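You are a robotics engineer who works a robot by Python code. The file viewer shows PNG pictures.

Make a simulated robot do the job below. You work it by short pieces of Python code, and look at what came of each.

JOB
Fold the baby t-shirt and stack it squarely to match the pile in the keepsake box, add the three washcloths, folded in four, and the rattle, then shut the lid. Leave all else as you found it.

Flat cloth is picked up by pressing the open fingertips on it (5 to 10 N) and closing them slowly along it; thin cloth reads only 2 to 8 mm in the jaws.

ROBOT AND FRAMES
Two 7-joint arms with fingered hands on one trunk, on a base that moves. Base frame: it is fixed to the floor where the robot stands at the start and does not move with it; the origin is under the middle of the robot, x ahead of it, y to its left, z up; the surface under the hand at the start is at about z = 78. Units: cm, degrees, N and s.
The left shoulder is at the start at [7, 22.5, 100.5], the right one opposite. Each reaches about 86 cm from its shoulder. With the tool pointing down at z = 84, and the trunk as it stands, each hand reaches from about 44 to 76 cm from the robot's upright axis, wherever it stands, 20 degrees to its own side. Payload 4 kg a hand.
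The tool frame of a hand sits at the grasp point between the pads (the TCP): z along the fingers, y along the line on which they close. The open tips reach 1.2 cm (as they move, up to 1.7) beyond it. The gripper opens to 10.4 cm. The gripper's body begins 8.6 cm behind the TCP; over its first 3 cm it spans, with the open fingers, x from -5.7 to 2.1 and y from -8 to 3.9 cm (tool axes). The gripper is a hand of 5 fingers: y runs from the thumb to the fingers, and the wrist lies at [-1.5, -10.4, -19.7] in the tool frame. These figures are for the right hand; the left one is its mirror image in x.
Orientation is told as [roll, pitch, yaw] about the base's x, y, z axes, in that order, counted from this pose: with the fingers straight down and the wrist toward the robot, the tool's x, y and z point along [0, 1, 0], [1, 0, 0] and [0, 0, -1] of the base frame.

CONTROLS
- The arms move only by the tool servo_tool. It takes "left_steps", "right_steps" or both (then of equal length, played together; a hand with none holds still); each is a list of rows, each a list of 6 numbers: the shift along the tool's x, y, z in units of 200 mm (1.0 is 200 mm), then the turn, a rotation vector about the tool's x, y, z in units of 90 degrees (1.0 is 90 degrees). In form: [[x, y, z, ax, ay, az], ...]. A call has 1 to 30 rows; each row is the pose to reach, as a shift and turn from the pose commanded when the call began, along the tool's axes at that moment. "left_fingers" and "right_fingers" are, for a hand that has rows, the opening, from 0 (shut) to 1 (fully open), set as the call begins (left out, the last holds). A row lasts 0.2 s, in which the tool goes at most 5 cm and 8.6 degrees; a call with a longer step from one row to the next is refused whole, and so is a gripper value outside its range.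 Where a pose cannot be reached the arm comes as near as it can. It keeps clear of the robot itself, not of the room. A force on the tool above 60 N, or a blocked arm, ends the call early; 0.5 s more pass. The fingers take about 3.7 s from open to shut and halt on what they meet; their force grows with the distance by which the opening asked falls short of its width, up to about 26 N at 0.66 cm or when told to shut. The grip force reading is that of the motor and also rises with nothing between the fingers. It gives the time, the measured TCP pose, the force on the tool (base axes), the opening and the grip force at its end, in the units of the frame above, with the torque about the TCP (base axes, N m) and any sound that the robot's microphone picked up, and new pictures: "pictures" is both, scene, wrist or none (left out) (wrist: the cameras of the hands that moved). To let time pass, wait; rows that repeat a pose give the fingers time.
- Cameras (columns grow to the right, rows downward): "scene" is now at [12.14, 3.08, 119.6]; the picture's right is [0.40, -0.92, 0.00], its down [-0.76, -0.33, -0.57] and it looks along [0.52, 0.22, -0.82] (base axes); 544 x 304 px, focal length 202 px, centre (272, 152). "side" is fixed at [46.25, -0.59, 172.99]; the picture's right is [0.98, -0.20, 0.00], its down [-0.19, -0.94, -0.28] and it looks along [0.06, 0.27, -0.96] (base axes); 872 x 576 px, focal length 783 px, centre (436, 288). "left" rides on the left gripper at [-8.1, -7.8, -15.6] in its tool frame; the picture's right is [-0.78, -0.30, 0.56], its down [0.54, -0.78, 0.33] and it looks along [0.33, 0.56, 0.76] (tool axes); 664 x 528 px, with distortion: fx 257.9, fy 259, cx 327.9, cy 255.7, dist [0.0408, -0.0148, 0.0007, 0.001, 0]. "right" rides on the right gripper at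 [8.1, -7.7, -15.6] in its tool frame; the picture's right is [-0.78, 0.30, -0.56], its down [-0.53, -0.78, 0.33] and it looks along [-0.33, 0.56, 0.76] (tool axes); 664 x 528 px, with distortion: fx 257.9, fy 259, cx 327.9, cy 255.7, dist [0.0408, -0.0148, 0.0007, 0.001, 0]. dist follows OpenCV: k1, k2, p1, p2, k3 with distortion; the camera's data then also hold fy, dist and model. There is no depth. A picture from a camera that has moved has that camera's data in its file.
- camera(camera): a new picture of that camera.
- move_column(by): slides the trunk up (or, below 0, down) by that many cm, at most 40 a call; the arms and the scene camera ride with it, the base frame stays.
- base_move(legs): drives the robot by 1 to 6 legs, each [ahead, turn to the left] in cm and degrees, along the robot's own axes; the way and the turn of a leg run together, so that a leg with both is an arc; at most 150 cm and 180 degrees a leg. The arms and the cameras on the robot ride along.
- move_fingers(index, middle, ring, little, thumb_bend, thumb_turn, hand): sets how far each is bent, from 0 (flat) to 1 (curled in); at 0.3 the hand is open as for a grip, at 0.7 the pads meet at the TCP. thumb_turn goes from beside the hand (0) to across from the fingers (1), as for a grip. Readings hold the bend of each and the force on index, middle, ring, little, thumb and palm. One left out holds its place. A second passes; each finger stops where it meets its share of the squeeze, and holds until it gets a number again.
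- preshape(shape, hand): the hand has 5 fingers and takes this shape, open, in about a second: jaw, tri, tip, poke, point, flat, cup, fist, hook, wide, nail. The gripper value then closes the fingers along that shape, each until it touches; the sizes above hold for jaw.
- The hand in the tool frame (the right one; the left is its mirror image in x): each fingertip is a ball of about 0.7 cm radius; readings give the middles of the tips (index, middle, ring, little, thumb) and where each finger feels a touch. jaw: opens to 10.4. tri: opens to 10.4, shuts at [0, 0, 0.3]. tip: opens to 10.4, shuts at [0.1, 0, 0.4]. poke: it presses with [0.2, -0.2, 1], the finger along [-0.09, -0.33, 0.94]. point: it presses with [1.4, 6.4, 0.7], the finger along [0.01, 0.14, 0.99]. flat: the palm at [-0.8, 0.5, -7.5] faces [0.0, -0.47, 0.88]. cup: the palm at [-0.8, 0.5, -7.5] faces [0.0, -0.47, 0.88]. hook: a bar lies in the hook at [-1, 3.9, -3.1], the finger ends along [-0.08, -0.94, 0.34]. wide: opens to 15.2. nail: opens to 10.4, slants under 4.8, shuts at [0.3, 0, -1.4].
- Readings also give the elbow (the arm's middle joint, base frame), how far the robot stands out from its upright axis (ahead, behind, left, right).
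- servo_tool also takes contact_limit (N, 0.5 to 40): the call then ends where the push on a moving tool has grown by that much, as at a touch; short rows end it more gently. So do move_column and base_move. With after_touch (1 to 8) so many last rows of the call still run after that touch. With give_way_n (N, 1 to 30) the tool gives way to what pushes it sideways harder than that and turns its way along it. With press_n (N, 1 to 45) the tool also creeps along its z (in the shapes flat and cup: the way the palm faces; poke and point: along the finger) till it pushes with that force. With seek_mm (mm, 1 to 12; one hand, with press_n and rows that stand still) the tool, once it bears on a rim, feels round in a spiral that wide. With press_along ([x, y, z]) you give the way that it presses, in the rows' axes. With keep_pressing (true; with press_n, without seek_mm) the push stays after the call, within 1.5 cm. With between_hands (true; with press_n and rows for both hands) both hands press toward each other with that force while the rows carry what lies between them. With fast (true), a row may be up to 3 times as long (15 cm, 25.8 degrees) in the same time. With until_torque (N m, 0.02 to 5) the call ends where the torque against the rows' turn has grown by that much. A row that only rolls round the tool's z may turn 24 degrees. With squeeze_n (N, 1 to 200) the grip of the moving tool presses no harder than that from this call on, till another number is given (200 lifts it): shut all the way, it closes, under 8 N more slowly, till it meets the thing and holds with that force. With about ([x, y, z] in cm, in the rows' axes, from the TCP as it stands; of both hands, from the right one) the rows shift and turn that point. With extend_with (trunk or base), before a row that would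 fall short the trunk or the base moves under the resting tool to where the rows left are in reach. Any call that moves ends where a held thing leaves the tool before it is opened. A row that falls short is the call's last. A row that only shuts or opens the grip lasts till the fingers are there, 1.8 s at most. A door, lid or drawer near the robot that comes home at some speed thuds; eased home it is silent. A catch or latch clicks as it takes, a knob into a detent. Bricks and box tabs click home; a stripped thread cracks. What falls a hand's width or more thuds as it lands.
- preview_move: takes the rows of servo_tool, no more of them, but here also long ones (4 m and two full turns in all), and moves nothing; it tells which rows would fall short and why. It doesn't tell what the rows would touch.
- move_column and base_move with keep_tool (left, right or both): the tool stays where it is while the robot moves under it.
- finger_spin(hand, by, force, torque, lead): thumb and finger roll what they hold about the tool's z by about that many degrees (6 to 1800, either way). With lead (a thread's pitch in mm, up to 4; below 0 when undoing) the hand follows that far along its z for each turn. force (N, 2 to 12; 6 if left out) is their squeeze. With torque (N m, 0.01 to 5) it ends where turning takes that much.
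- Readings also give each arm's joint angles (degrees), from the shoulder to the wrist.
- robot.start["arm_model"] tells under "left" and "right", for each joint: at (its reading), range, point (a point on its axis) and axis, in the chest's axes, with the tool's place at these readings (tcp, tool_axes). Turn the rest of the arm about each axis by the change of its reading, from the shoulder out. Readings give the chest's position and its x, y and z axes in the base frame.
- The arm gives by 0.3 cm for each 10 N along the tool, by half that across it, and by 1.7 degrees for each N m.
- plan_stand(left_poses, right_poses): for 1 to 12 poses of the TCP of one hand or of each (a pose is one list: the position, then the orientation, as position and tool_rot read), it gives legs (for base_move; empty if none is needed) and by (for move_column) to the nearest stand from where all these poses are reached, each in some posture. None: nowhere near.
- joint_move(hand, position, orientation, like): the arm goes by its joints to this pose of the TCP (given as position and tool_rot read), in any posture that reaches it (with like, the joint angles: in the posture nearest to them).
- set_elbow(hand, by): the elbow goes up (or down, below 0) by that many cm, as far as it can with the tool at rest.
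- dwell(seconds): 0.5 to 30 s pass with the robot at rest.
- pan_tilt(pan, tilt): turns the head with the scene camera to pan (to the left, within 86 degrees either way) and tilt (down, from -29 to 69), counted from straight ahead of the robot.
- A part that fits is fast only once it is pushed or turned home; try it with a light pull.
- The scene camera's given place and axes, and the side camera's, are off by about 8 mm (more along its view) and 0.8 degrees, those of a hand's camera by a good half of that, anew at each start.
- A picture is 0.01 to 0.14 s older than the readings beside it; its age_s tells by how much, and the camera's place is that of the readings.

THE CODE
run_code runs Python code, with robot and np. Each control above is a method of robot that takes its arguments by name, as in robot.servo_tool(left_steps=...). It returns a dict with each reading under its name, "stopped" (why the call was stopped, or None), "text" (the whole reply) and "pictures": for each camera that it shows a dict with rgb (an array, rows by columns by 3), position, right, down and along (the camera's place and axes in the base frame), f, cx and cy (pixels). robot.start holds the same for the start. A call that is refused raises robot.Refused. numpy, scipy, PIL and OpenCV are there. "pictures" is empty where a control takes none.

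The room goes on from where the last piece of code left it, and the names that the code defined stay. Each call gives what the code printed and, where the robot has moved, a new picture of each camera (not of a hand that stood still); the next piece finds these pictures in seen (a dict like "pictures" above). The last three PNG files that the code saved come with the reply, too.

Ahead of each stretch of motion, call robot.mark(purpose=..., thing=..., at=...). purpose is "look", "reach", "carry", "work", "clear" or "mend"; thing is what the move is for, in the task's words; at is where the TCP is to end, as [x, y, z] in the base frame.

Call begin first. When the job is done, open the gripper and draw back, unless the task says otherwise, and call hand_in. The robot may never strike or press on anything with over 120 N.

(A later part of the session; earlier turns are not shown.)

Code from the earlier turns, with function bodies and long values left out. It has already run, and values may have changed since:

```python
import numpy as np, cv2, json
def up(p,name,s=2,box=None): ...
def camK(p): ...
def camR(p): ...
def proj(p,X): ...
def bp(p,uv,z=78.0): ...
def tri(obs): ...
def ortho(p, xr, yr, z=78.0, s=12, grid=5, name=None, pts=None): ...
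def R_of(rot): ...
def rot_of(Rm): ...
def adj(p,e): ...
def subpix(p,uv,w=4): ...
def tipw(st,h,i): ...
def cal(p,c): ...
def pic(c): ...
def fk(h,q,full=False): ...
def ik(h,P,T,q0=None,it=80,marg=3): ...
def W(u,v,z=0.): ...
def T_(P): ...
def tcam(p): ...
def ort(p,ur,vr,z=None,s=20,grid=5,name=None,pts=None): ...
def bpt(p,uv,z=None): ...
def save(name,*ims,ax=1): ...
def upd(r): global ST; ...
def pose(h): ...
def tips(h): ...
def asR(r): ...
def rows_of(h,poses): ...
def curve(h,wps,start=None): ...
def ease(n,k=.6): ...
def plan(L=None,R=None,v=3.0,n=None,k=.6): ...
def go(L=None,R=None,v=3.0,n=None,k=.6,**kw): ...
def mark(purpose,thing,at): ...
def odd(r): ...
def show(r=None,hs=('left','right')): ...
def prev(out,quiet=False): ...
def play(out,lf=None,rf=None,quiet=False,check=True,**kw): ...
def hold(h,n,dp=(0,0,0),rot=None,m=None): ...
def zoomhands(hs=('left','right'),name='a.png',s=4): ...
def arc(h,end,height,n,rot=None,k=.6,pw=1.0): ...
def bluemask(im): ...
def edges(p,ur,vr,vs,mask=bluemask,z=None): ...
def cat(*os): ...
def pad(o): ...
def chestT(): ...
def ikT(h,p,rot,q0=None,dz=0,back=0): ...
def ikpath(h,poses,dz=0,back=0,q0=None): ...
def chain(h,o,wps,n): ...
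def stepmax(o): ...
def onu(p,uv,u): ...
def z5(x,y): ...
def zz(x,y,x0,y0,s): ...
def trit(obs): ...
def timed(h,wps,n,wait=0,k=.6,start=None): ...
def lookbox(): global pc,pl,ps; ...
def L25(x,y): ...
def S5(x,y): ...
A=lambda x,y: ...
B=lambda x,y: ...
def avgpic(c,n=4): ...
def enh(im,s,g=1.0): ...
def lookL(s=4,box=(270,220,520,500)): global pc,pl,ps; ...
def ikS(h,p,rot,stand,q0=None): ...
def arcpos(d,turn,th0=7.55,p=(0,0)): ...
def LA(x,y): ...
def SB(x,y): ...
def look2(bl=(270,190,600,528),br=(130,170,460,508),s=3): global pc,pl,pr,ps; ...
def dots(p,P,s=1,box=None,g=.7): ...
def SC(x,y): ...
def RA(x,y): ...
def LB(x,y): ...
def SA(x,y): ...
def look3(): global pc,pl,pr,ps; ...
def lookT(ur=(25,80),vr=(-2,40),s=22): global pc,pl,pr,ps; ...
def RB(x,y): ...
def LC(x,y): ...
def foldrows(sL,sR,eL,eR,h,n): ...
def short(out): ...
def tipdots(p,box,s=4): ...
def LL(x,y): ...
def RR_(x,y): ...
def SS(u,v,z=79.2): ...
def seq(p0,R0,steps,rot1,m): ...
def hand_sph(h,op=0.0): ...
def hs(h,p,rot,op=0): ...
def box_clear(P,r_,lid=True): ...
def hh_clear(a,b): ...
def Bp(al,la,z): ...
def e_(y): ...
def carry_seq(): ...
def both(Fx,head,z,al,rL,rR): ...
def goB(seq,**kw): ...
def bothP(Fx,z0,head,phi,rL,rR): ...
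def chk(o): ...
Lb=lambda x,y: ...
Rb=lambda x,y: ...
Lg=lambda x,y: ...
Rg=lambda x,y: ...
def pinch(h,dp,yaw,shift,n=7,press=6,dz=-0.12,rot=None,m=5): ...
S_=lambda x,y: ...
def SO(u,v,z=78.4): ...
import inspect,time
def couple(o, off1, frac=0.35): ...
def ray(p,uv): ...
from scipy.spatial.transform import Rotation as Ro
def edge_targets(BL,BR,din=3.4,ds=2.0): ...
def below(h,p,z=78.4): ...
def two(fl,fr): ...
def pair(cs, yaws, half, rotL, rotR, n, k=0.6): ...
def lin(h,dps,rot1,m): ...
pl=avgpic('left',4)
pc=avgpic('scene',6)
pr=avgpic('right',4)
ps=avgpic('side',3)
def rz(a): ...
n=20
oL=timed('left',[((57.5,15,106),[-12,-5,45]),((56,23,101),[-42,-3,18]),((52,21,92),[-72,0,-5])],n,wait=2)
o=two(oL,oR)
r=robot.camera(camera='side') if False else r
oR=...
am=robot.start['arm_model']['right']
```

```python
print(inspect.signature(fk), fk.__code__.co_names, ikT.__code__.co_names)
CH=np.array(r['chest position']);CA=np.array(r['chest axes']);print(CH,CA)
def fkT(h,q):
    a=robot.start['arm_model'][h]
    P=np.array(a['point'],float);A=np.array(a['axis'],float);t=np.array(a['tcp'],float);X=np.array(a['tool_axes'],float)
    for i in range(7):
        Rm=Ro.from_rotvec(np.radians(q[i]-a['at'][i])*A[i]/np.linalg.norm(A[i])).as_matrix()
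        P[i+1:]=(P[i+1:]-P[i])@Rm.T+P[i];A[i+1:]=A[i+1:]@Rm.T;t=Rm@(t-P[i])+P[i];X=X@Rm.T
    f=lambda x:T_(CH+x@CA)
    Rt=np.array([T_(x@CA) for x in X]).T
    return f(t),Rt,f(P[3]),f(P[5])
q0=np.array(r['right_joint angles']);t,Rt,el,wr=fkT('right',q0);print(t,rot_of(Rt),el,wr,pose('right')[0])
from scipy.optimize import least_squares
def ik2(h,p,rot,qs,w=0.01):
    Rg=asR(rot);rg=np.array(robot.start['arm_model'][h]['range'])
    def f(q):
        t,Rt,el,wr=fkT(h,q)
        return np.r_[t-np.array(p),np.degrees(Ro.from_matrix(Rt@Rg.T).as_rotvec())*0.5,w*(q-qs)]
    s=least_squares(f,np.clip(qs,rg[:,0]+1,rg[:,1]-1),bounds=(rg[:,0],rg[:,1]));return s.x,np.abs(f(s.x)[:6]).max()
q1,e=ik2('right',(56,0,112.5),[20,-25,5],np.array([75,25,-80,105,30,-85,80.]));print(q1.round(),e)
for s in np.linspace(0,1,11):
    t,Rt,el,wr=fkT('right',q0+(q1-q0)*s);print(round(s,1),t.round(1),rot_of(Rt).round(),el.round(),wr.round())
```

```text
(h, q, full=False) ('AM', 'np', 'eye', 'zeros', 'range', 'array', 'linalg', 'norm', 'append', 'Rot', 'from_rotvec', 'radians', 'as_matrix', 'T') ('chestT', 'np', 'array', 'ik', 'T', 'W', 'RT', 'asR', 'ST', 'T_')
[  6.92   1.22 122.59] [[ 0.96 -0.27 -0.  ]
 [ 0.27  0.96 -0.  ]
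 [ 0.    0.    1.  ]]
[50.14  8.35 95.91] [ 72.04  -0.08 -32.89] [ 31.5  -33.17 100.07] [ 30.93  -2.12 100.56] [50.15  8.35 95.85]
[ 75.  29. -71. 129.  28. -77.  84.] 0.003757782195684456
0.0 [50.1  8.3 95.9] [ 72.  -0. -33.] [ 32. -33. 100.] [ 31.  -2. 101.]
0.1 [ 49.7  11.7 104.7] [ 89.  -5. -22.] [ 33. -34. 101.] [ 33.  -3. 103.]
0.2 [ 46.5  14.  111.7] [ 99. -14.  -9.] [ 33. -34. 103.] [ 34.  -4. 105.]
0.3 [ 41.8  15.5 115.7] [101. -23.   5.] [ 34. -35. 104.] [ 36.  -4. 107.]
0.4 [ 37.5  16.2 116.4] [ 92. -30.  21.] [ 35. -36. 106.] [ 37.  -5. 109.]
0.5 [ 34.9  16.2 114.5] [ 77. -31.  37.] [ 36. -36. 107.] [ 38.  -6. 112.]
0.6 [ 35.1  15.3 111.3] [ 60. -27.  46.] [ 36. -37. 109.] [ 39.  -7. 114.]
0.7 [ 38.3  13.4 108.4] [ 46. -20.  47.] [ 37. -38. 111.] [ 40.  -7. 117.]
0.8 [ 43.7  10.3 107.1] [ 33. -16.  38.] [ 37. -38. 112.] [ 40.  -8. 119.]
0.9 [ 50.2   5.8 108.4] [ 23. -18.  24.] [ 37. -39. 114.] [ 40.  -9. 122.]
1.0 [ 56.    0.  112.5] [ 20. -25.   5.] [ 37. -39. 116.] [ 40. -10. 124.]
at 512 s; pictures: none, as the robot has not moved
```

```python
def track(h,rows,q):
    out=[]
    for p,Rm in [(x[0],x[1]) for x in rows]:
        q,e=ik2(h,p,rot_of(Rm),q,0.02);out.append(q)
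    return np.array(out)
cands={'A':[((48,9,101),[80,-8,5]),((45,9,106),[76,-15,45]),((48,5,109.5),[48,-20,40]),((56,0,112.5),[20,-25,5])],
       'B':[((49,9,101),[80,-8,0]),((47,8,106),[76,-15,35]),((50,4,109.5),[48,-20,30]),((56,0,112.5),[20,-25,5])],
       'C':[((52,4,99),[65,-5,-5]),((55,1,106),[50,-15,10]),((57,1,112.5),[30,-25,15])]}
for k,w in cands.items():
    oR=timed('right',w,22)
    ext=timed('right',w+[((55,0,95),[5,-10,0]),((55,0,85),[0,0,0])],29)
    Q=track('right',oR,q0)
    print(k,short({'right':oR})[:60],'|',short({'right':ext})[:120]);print(Q[::3,4:].round().tolist())
```

```text
A OK | OK
[[149.0, 72.0, -18.0], [146.0, 50.0, -13.0], [135.0, 14.0, -3.0], [140.0, -27.0, -10.0], [128.0, -23.0, 0.0], [62.0, -29.0, 64.0], [38.0, -57.0, 85.0], [30.0, -73.0, 91.0]]
B OK | OK
[[149.0, 72.0, -18.0], [146.0, 53.0, -14.0], [137.0, 22.0, -4.0], [137.0, -18.0, -7.0], [129.0, -9.0, 4.0], [150.0, 20.0, 1.0], [164.0, 34.0, 7.0], [164.0, 36.0, -0.0]]
C OK | right hand would fall short: row 18, 19, 20, 21, 22, 23, 24, 25, 26, 27, 28, 29 (row 18: joint 3, 5 at its end (1 is at 
[[149.0, 74.0, -19.0], [153.0, 65.0, -20.0], [159.0, 50.0, -22.0], [164.0, 35.0, -22.0], [164.0, 26.0, -16.0], [164.0, 24.0, -11.0], [164.0, 28.0, -5.0], [164.0, 30.0, -1.0]]
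at 512 s; pictures: scene, side
```

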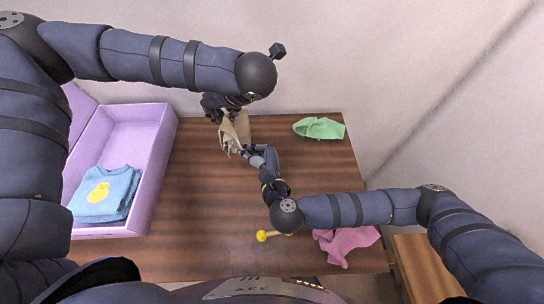

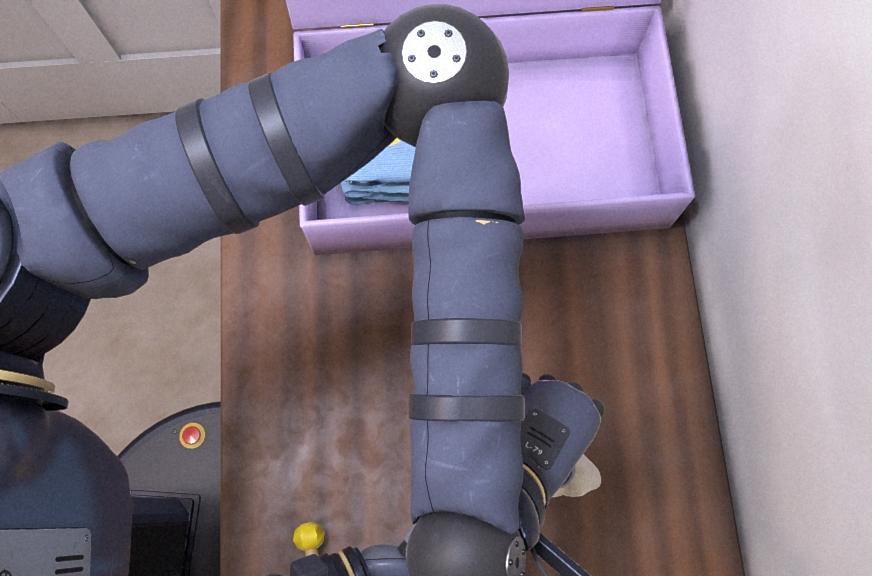

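```python
oL=timed('left',[((58,17,106),[-12,-5,42]),((57,25,102),[-40,-3,15]),((52,18,93.5),[-68,0,-8])],25,wait=2)
oR=timed('right',cands['A'],22,wait=5)
o=two(oL,oR);chk(o);print(short(o),len(oL),len(oR))
print(track('left',oL,np.array(r['left_joint angles']))[::4].round())
assert short(o)=='OK'
mark('mend','beige washcloth',(56,0,112.5))
r=play(o,lf=0.42)
print(r['left_joint angles'],r['right_joint angles'])
time.sleep(3)
lookT((35,70),(-3,30),24)
up(pl,'b.png',2,(200,0,664,420));up(pr,'c.png',2,(100,200,450,528));up(pc,'a.png',6,(200,50,340,200))
```

```text
hh 7.2 box [np.float64(6.8), np.float64(21.0)]
left hand would fall short: row 23, 24, 25, 26, 27 (row 23: joint 3, 5 at its end (1 is at the shoulder); short by 1.5 cm and 4.0 degrees; another pos 27 27
[[  98.   29. -100.  117.   67. -115.  147.]
 [ 101.   38. -100.  124.   62. -110.  140.]
 [ 102.   57. -101.  134.   52.  -95.  127.]
 [  99.   82. -104.  138.   42.  -64.  111.]
 [  93.   95. -110.  131.   45.  -28.   95.]
 [  80.   93. -110.  124.   81.   -3.   58.]
 [  71.   85. -112.  115.   35.   18.  103.]]
Traceback (most recent call last):
  File "code231", line 5, in <module>
    assert short(o)=='OK'
           ^^^^^^^^^^^^^^
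AssertionError
at 512 s; pictures: scene, side
```

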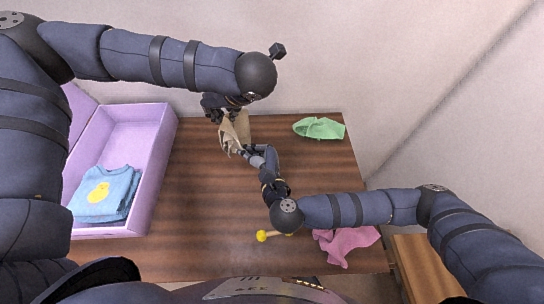

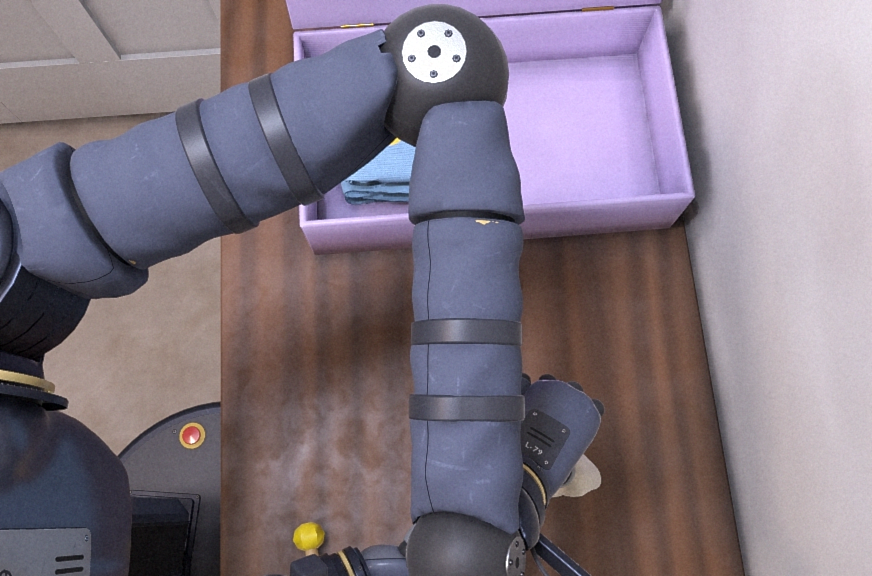

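```python
oL=timed('left',[((58,17,106),[-10,-5,42]),((57,24,102),[-28,-5,12]),((53,20,94),[-48,-5,-15])],25,wait=2)
o=two(oL,oR);chk(o);print(short(o))
assert short(o)=='OK'
mark('mend','beige washcloth',(56,0,112.5))
r=play(o,lf=0.42)
print(r['left_joint angles'],r['right_joint angles'])
time.sleep(3)
lookT((35,70),(-3,30),24)
up(pl,'b.png',2,(200,0,664,420));up(pr,'c.png',2,(100,200,450,528));up(pc,'a.png',6,(200,50,340,200))
```

```text
hh 7.2 box [np.float64(10.9), np.float64(21.0)]
OK
Traceback (most recent call last):
  File "code232", line 5, in <module>
    r=play(o,lf=0.42)
  File "code9", line 21, in play
    r=upd(robot.servo_tool(**a,**kw))
          ~~~~~~~~~~~~~~~~^^^^^^^^^^
Refused: row 13 steps farther than a row can; nothing moved
at 512 s; pictures: scene, side
```

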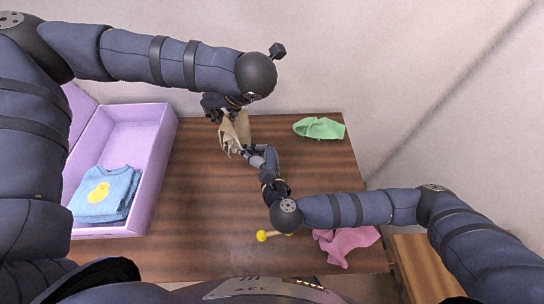

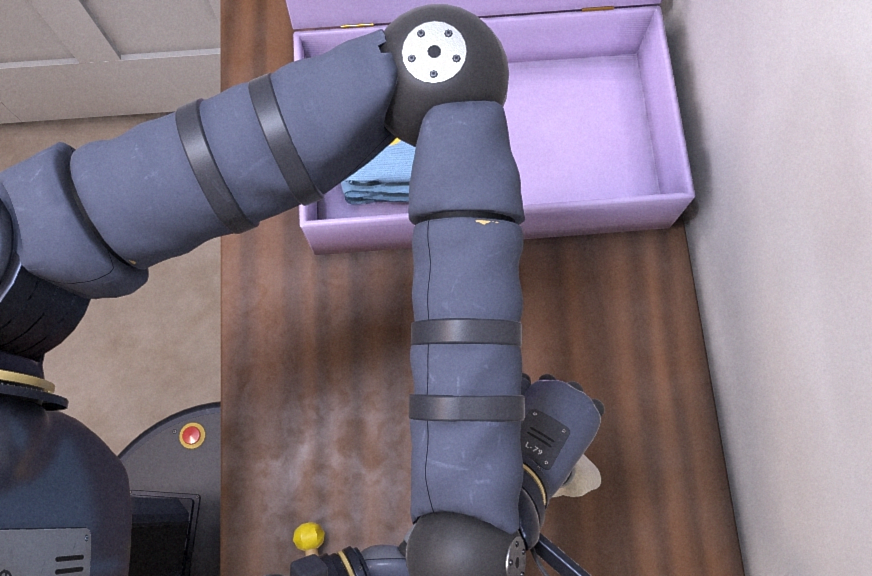

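```python
def maxstep(rows):
    return max(np.degrees(Ro.from_matrix(b[1]@a[1].T).magnitude()) for a,b in zip(rows,rows[1:])),max(np.linalg.norm(b[0]-a[0]) for a,b in zip(rows,rows[1:]))
oL=timed('left',[((58,17,106),[-10,-5,42]),((57,24,102),[-28,-5,12]),((53,20,94),[-48,-5,-15])],28,wait=2)
oR=timed('right',cands['A'],26,wait=4)
o=two(oL,oR);chk(o);print(short(o),maxstep(oL),maxstep(oR))
assert short(o)=='OK'
mark('mend','beige washcloth',(56,0,112.5))
r=play(o,lf=0.42)
print(r['left_joint angles'],r['right_joint angles'])
time.sleep(3)
lookT((35,70),(-3,30),24)
up(pl,'b.png',2,(200,0,664,420));up(pr,'c.png',2,(100,200,450,528));up(pc,'a.png',6,(200,50,340,200))
```

```text
hh 7.2 box [np.float64(10.9), np.float64(21.0)]
OK (np.float64(3.949038368399755), np.float64(1.2715902224022124)) (np.float64(8.128117610495645), np.float64(1.9193834368317242))
t 519.7 stopped: None {'stops so far': 1}
  left [53.02 19.99 94.03] [-48.    -5.3  -14.55] F [-1.04  0.27  0.7 ] w 4.39 gf 0.1 [0.0, 0.1, 0.0, 0.0, 0.1, 0.1]
  right [ 55.98  -0.02 112.51] [ 20.2  -25.     4.75] F [ 1.16  1.16 -1.9 ] w 0.0 gf 26.5 [0.0, 0.0, 0.0, 0.1, 0.0, 0.0]
[71.8, 85.5, -105.7, 116.8, 161.7, -11.2, -38.8] [86.2, 31.2, -82.6, 128.7, 29.8, -72.3, 94.1]
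at 524 s; pictures: scene, right, left, side, b.png, c.png, a.png
```

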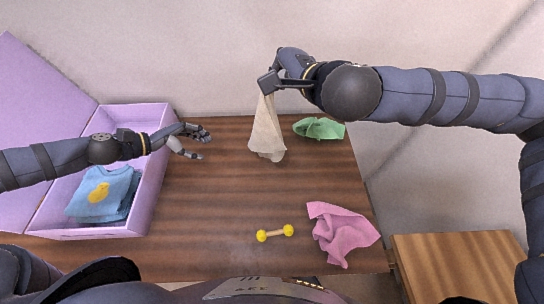

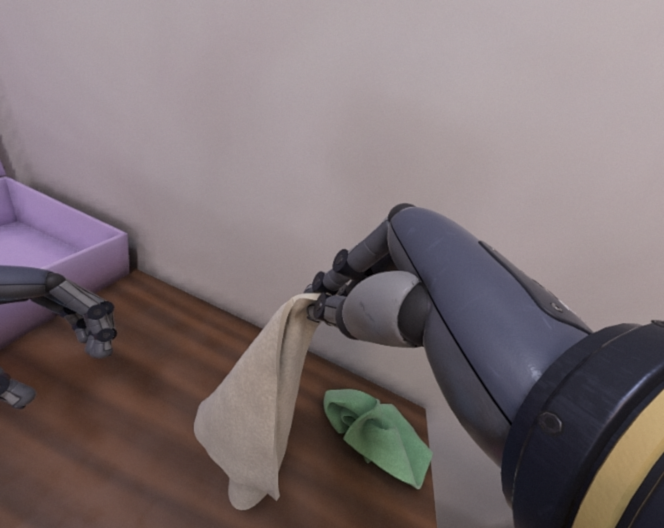

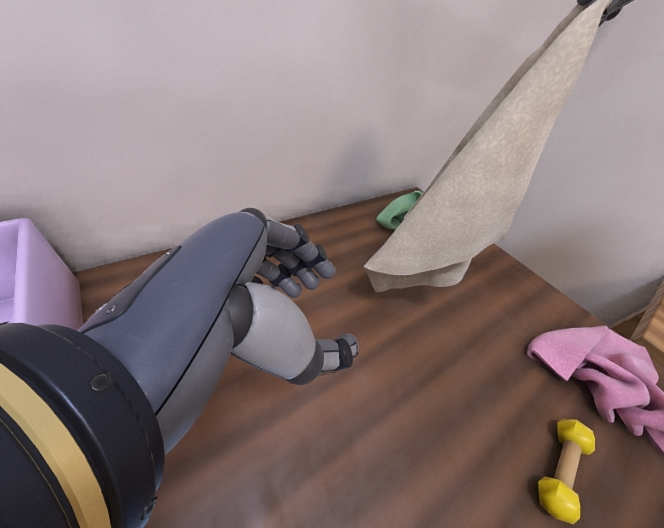

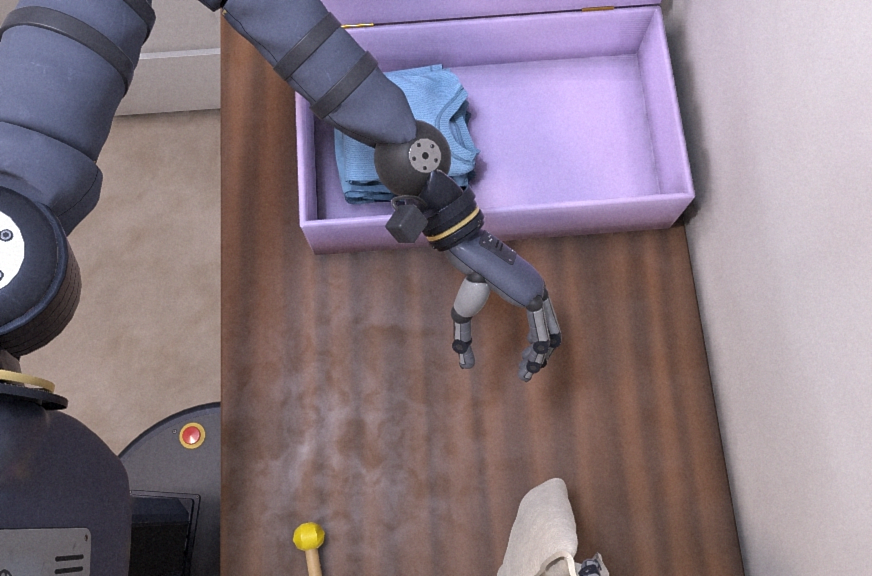

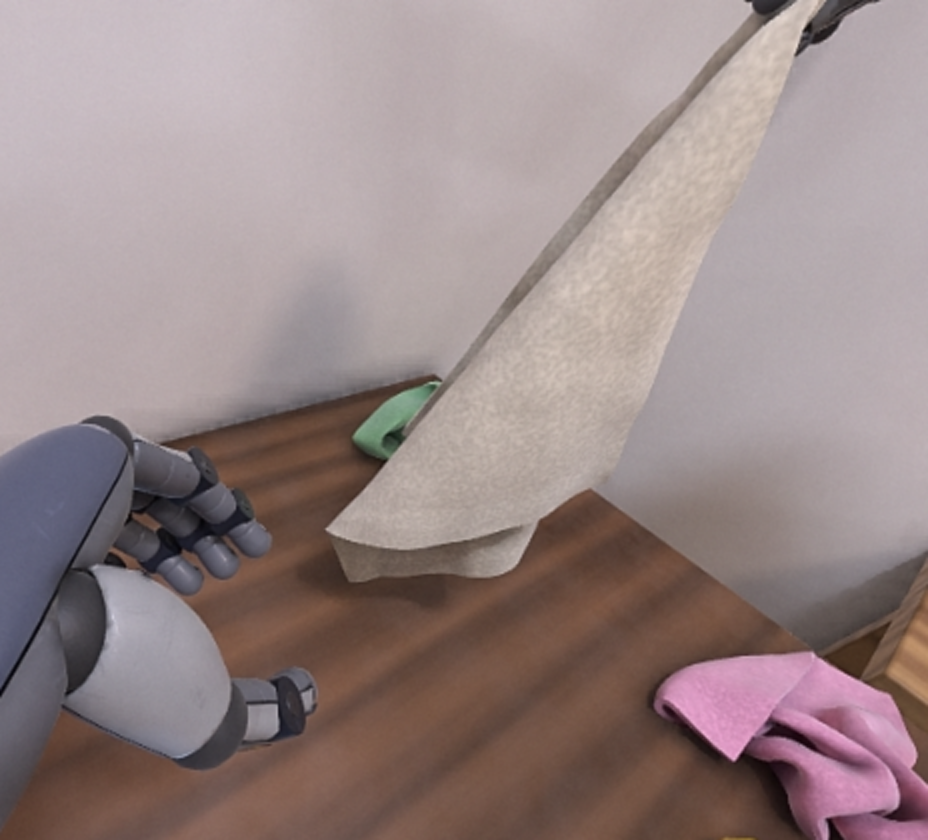

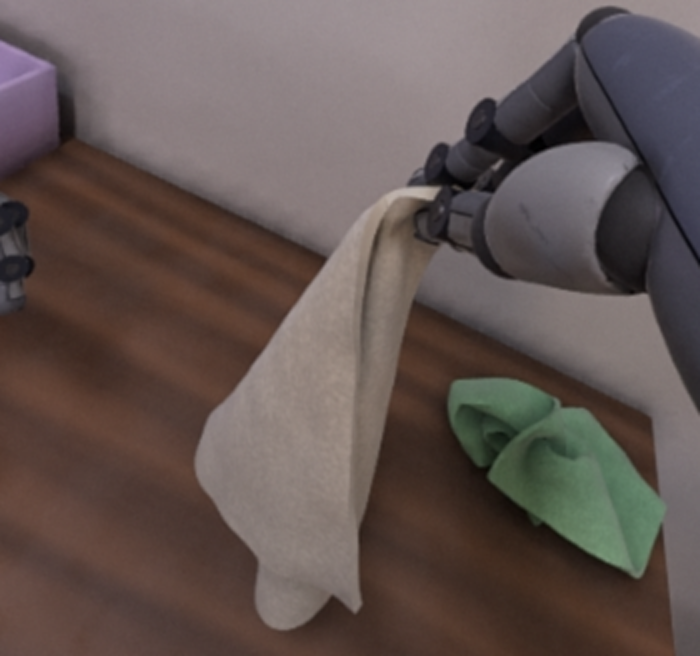

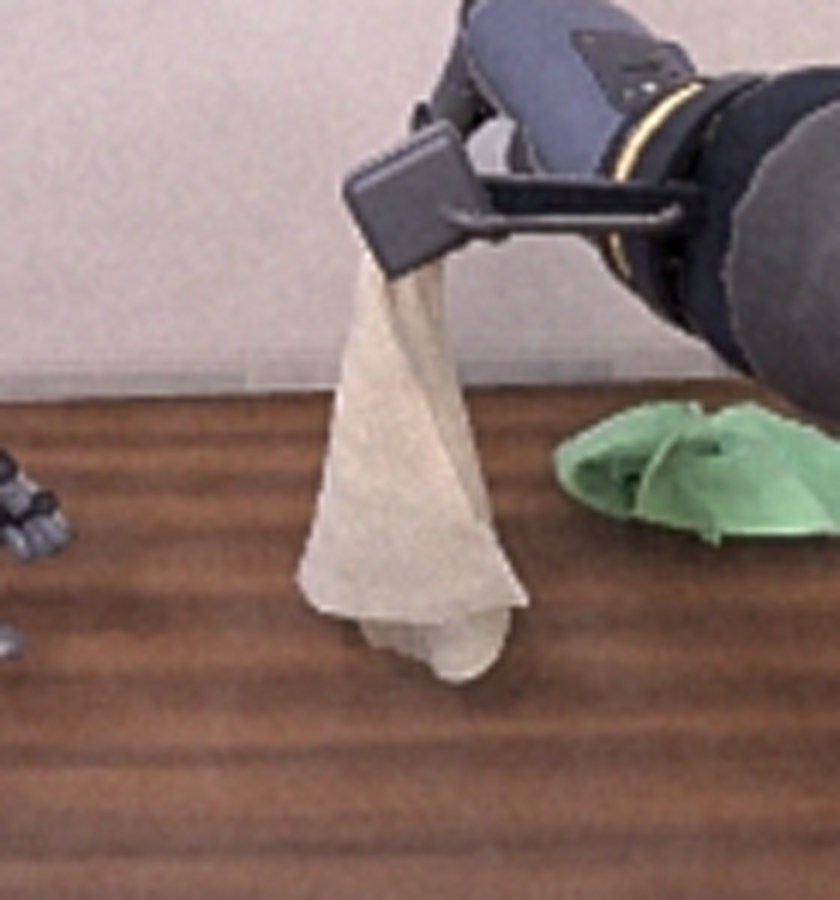

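```python
A,e=trit([(pr,(280.5,503)),(pc,(287.7,150.6)),(pl,(506,238))]);print(A,e)
A,e=trit([(pr,(280.5,503)),(pc,(287.7,150.6))]);print(A,e,proj(tcam(pl),A[None]))
print(trit([(pl,(364,266)),(pc,(250,147)),(pr,(198,425))]))
print(trit([(pl,(375,291)),(pc,(260,154))]))
up(pl,'a.png',5,(350,130,570,310));up(pr,'b.png',5,(180,380,310,520))
up(ps,'c.png',5,(480,460,640,576))
```

```text
[51.43 -4.34 93.08] [[0.6, -4.3], [0.2, -0.2], [1.9, 2.4]]
[50.93 -4.24 93.79] [[-0.6, -0.1], [0.2, -0.0]] [[515.82 238.87]]
(array([58.47,  7.65, 84.92]), [[7.7, 9.6], [-0.2, 0.5], [6.7, -15.4]])
(array([58.91,  4.48, 79.39]), [[-0.3, -1.3], [-0.1, 0.6]])
at 524 s; pictures: a.png, b.png, c.png
```

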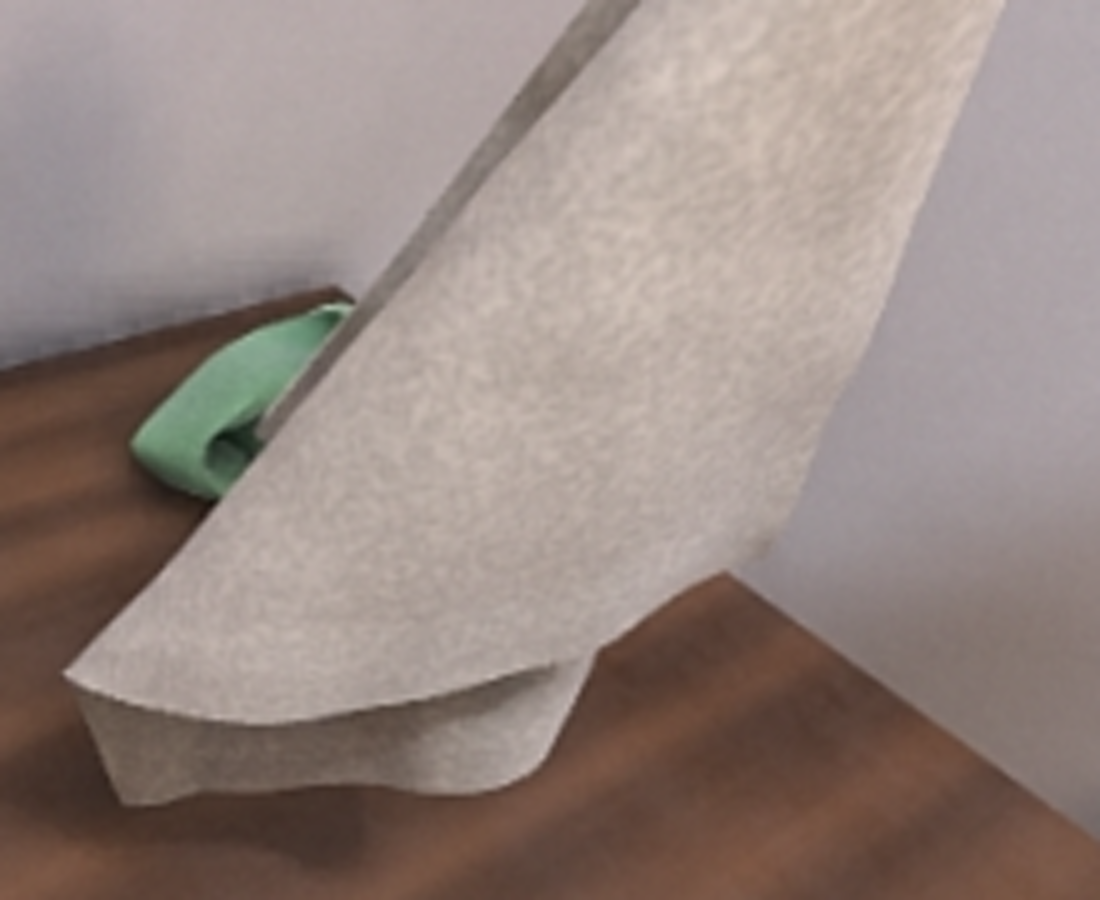

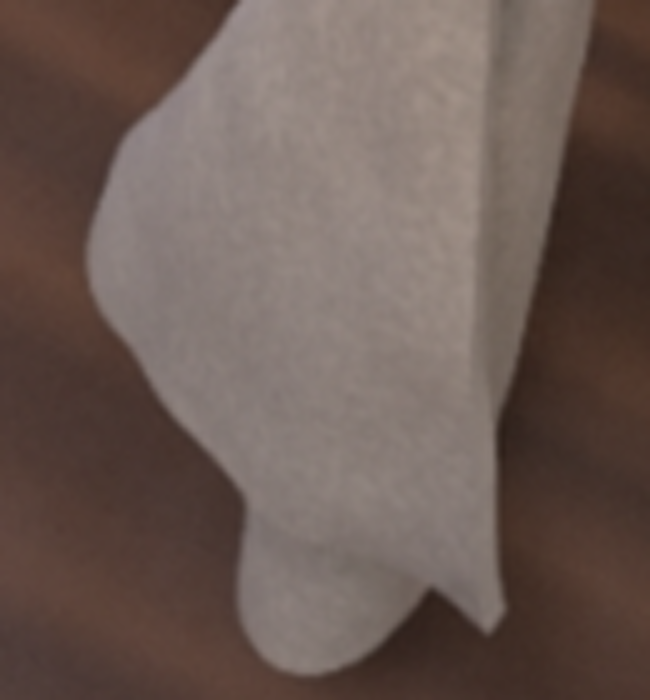

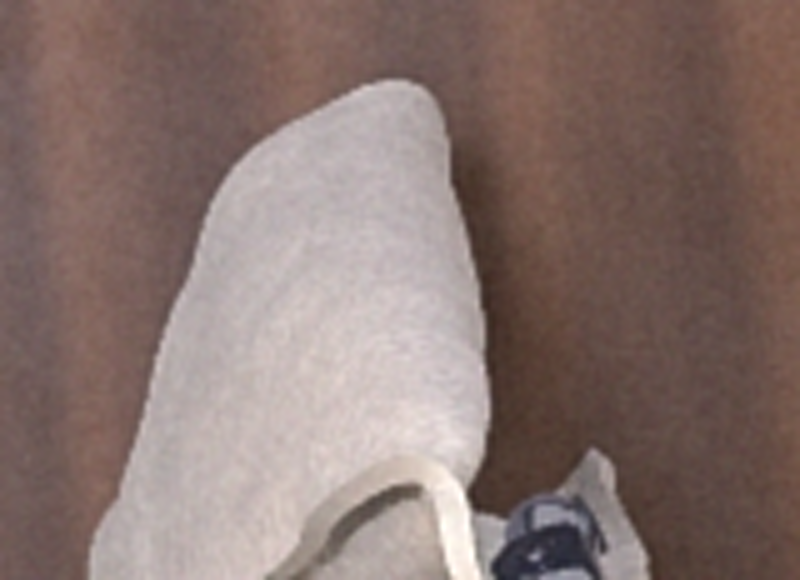

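```python
pl=avgpic('left',5);ps=avgpic('side',4);pc=avgpic('scene',6);pr=avgpic('right',4)
print('B',trit([(pl,(402,217)),(ps,(599,550))]))
print('lobe',trit([(pl,(364,266)),(ps,(561,477))]))
up(pl,'a.png',8,(370,130,480,240))
up(ps,'b.png',8,(540,520,630,576))
```

```text
B (array([61.86,  1.01, 90.08]), [[1.7, 1.0], [2.2, -1.4]])
lobe (array([59.43,  8.47, 86.06]), [[1.0, 0.7], [1.2, -0.8]])
at 531 s; pictures: a.png, b.png
```

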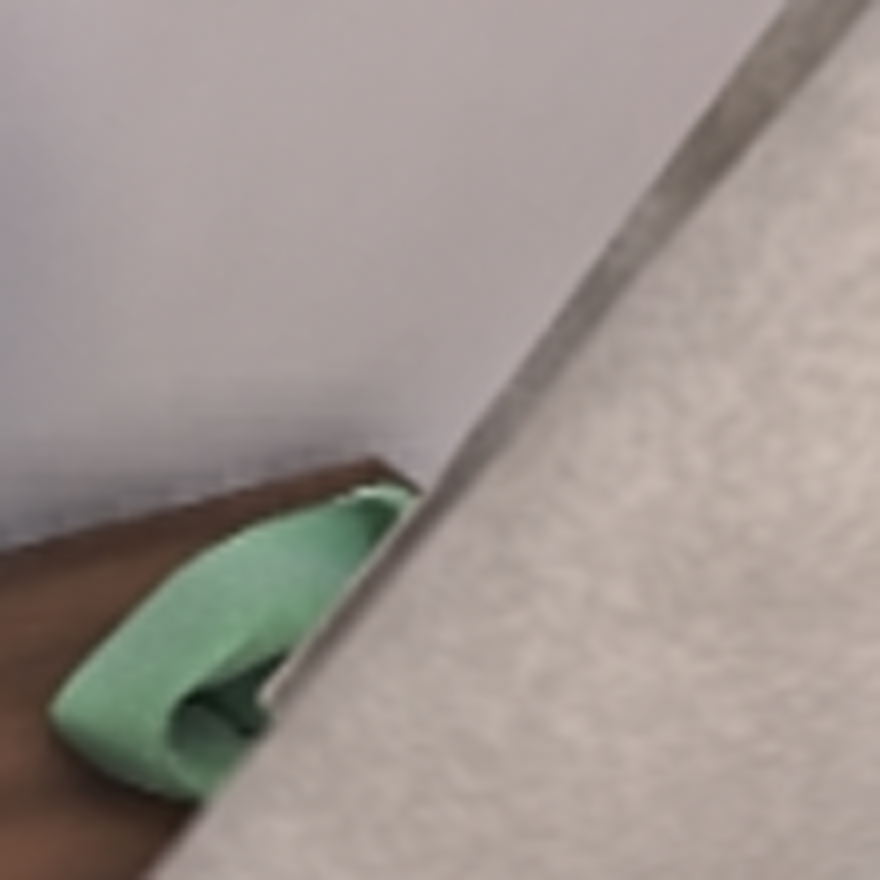

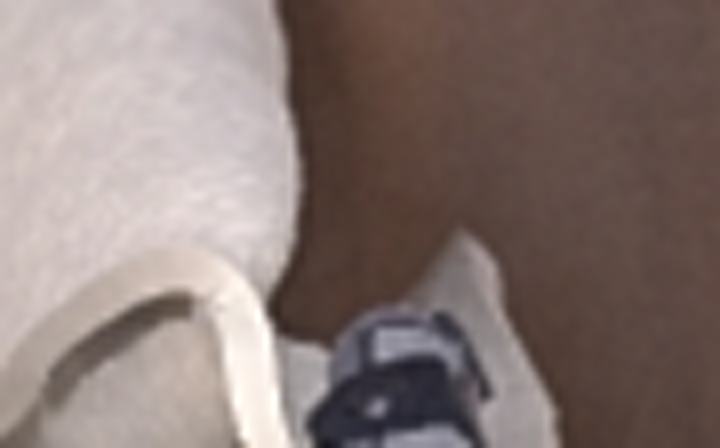

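```python
B=np.array([61.9,1.0,90.1]);G=B+np.array([-0.3,-1.6,1.5])
qL=np.array(r['left_joint angles']);print(T_(np.array(r['left_elbow'])))
for rot in ([-55,0,-30],[-70,0,-30],[-80,0,-25],[-70,0,-15],[-70,10,-15]):
    Rm=asR(rot);pre=G-7*Rm[:,2]
    oL=timed('left',[(pre,rot),(G,rot)],16)
    o=two(oL,hold('right',16));print(rot,short(o)[:150]);chk(o);print(track('left',oL,qL)[[0,5,10,15],4:].round().tolist())
```

```text
[ 25.25  55.3  120.7 ]
[-55, 0, -30] OK
hh 8.8 box [np.float64(7.3), np.float64(21.0)]
[[159.0, -12.0, -35.0], [158.0, -19.0, -24.0], [162.0, -29.0, -23.0], [161.0, -20.0, -24.0]]
[-70, 0, -30] OK
hh 13.3 box [np.float64(7.0), np.float64(21.0)]
[[162.0, -13.0, -38.0], [164.0, -27.0, -31.0], [164.0, -42.0, -26.0], [163.0, -33.0, -27.0]]
[-80, 0, -25] OK
hh 15.9 box [np.float64(7.8), np.float64(21.0)]
[[164.0, -13.0, -39.0], [164.0, -28.0, -31.0], [164.0, -44.0, -26.0], [163.0, -34.0, -27.0]]
[-70, 0, -15] OK
hh 12.1 box [np.float64(10.4), np.float64(21.0)]
[[163.0, -12.0, -39.0], [164.0, -16.0, -30.0], [164.0, -19.0, -25.0], [163.0, -11.0, -26.0]]
[-70, 10, -15] OK
hh 11.3 box [np.float64(9.9), np.float64(21.0)]
[[162.0, -12.0, -37.0], [164.0, -17.0, -24.0], [164.0, -19.0, -12.0], [163.0, -10.0, -12.0]]
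at 536 s; pictures: scene, side
```

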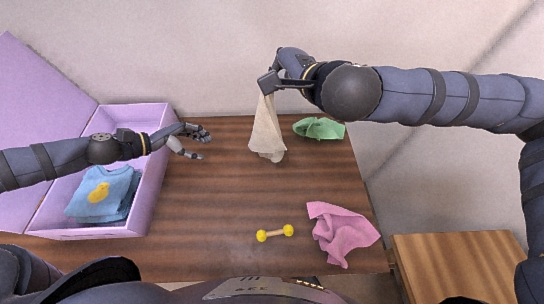

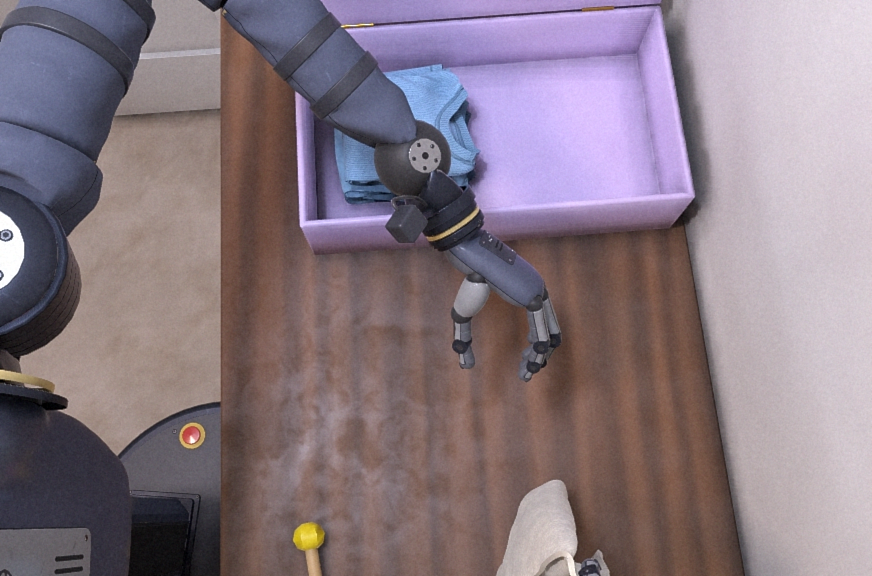

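```python
rot=[-72,0,-28];Rm=asR(rot);pre=G-8*Rm[:,2]
oL=timed('left',[((62,15.5,94.3),[-62,-2,-22]),(pre,rot)],11)
o=two(oL,hold('right',11));print(short(o),maxstep(oL));chk(o)
mark('reach','beige washcloth',tuple(pre))
r=play({'left':oL},lf=0.3)
lookT((45,75),(-3,25),28)
up(pl,'b.png',3,(250,120,550,400))
```

```text
OK (np.float64(3.7991653068983284), np.float64(2.178955797414768))
hh 18.9 box [np.float64(7.0), np.float64(21.0)]
t 542.6 stopped: None {'stops so far': 1}
  left [65.05  6.03 93.99] [-72.1    0.2  -28.05] F [-1.55  1.81  1.6 ] w 3.04 gf 0.1 [0.1, 0.0, 0.1, 0.0, 0.0, 0.0]
at 543 s; pictures: scene, left, side, a.png, b.png
```

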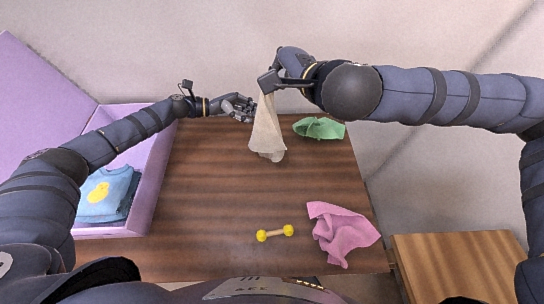

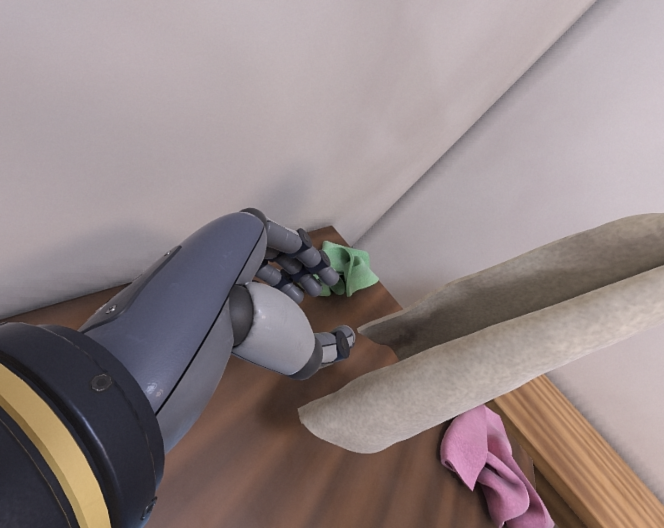

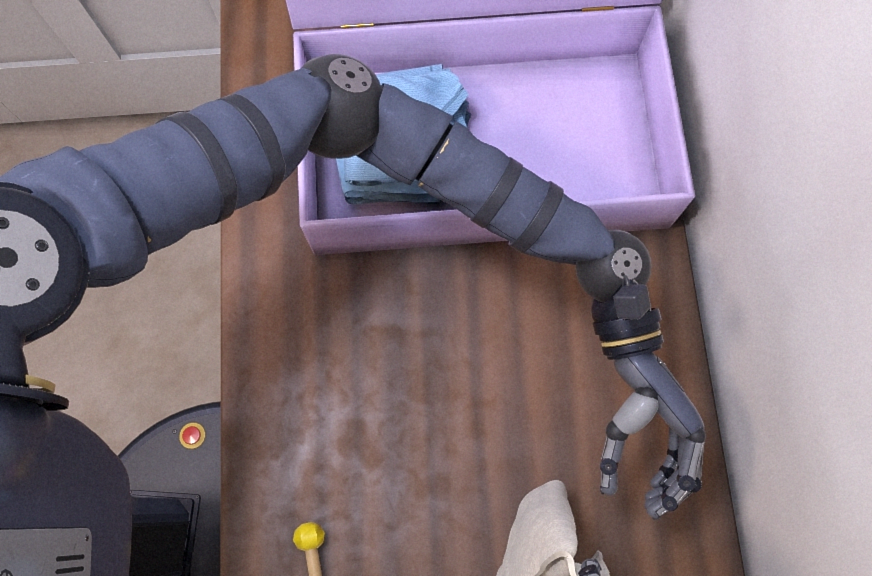

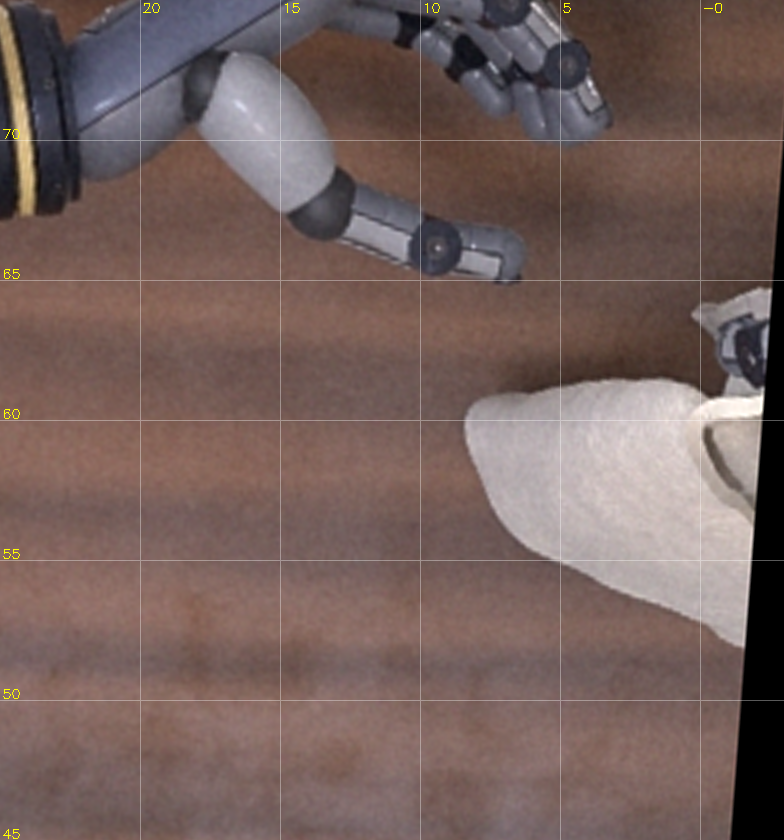

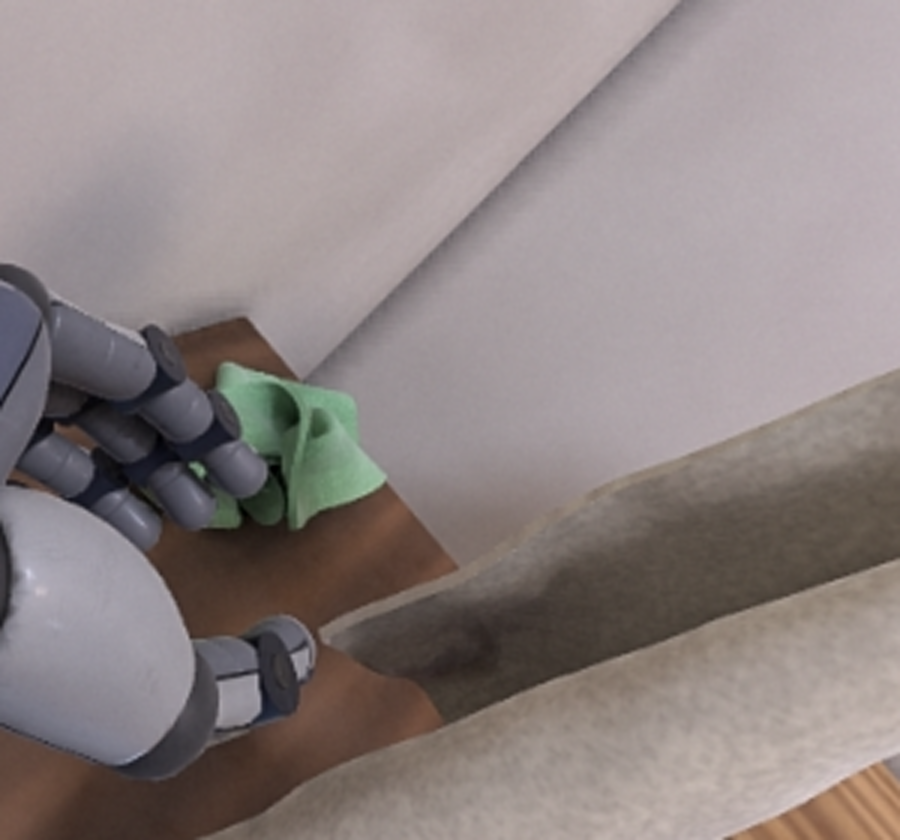

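```python
B,e=trit([(pl,(357,331)),SO(63.8,0.25,78.2)]);print(B,e)
p,Rm=pose('left');print('tool',np.round(Rm.T@(B-p),1))
G=B+np.array([-0.2,-1.6,1.6])-0.3*Rm[:,2]
print(G,np.round(Rm.T@(G-p),1))
dd=dots(pl,np.array([B,G,G+[0,0,3],G+[0,-3,-1.6]]),3,(250,200,550,420));save('a.png',dd)
```

```text
[61.68  0.88 90.14] [[0.6, 1.6], [1.5, 0.3]]
tool [ 1.8 -0.5  7. ]
[61.62 -0.46 91.84] [-0.2  0.   7.7]
at 543 s; pictures: a.png
```

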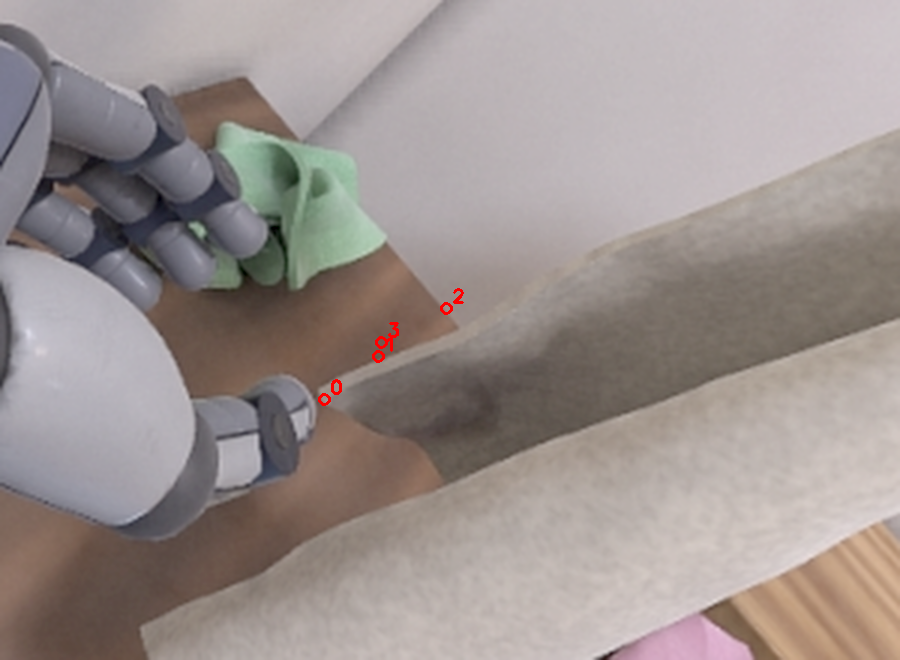

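```python
d=Rm@np.array([-0.35,-0.75,7.9])
mark('reach','beige washcloth',tuple(p+d))
r=play({'left':hold('left',6,d,m=6)},quiet=True)
pl0=pic('left')
r=play({'left':hold('left',7)},lf=0)
print(tips('left')[[0,1,2,4]])
lookT((45,75),(-3,25),28)
save('b.png',dots(pl0,B[None]*0,3,(250,220,450,420)),dots(pl,B[None]*0,3,(250,220,450,420)))
```

```text
t 548.9 stopped: None {'stops so far': 1}
  left [60.8  -0.29 91.92] [-72.     0.2  -28.05] F [-1.04  1.78  2.8 ] w 0.0 gf 26.1 [0.0, 0.0, 0.0, 0.0, 0.0, 0.0]
[[60.81 -1.01 92.32]
 [60.89 -0.53 90.75]
 [61.11  0.49 89.25]
 [59.85 -0.25 91.81]]
at 549 s; pictures: scene, left, side, a.png, b.png
```

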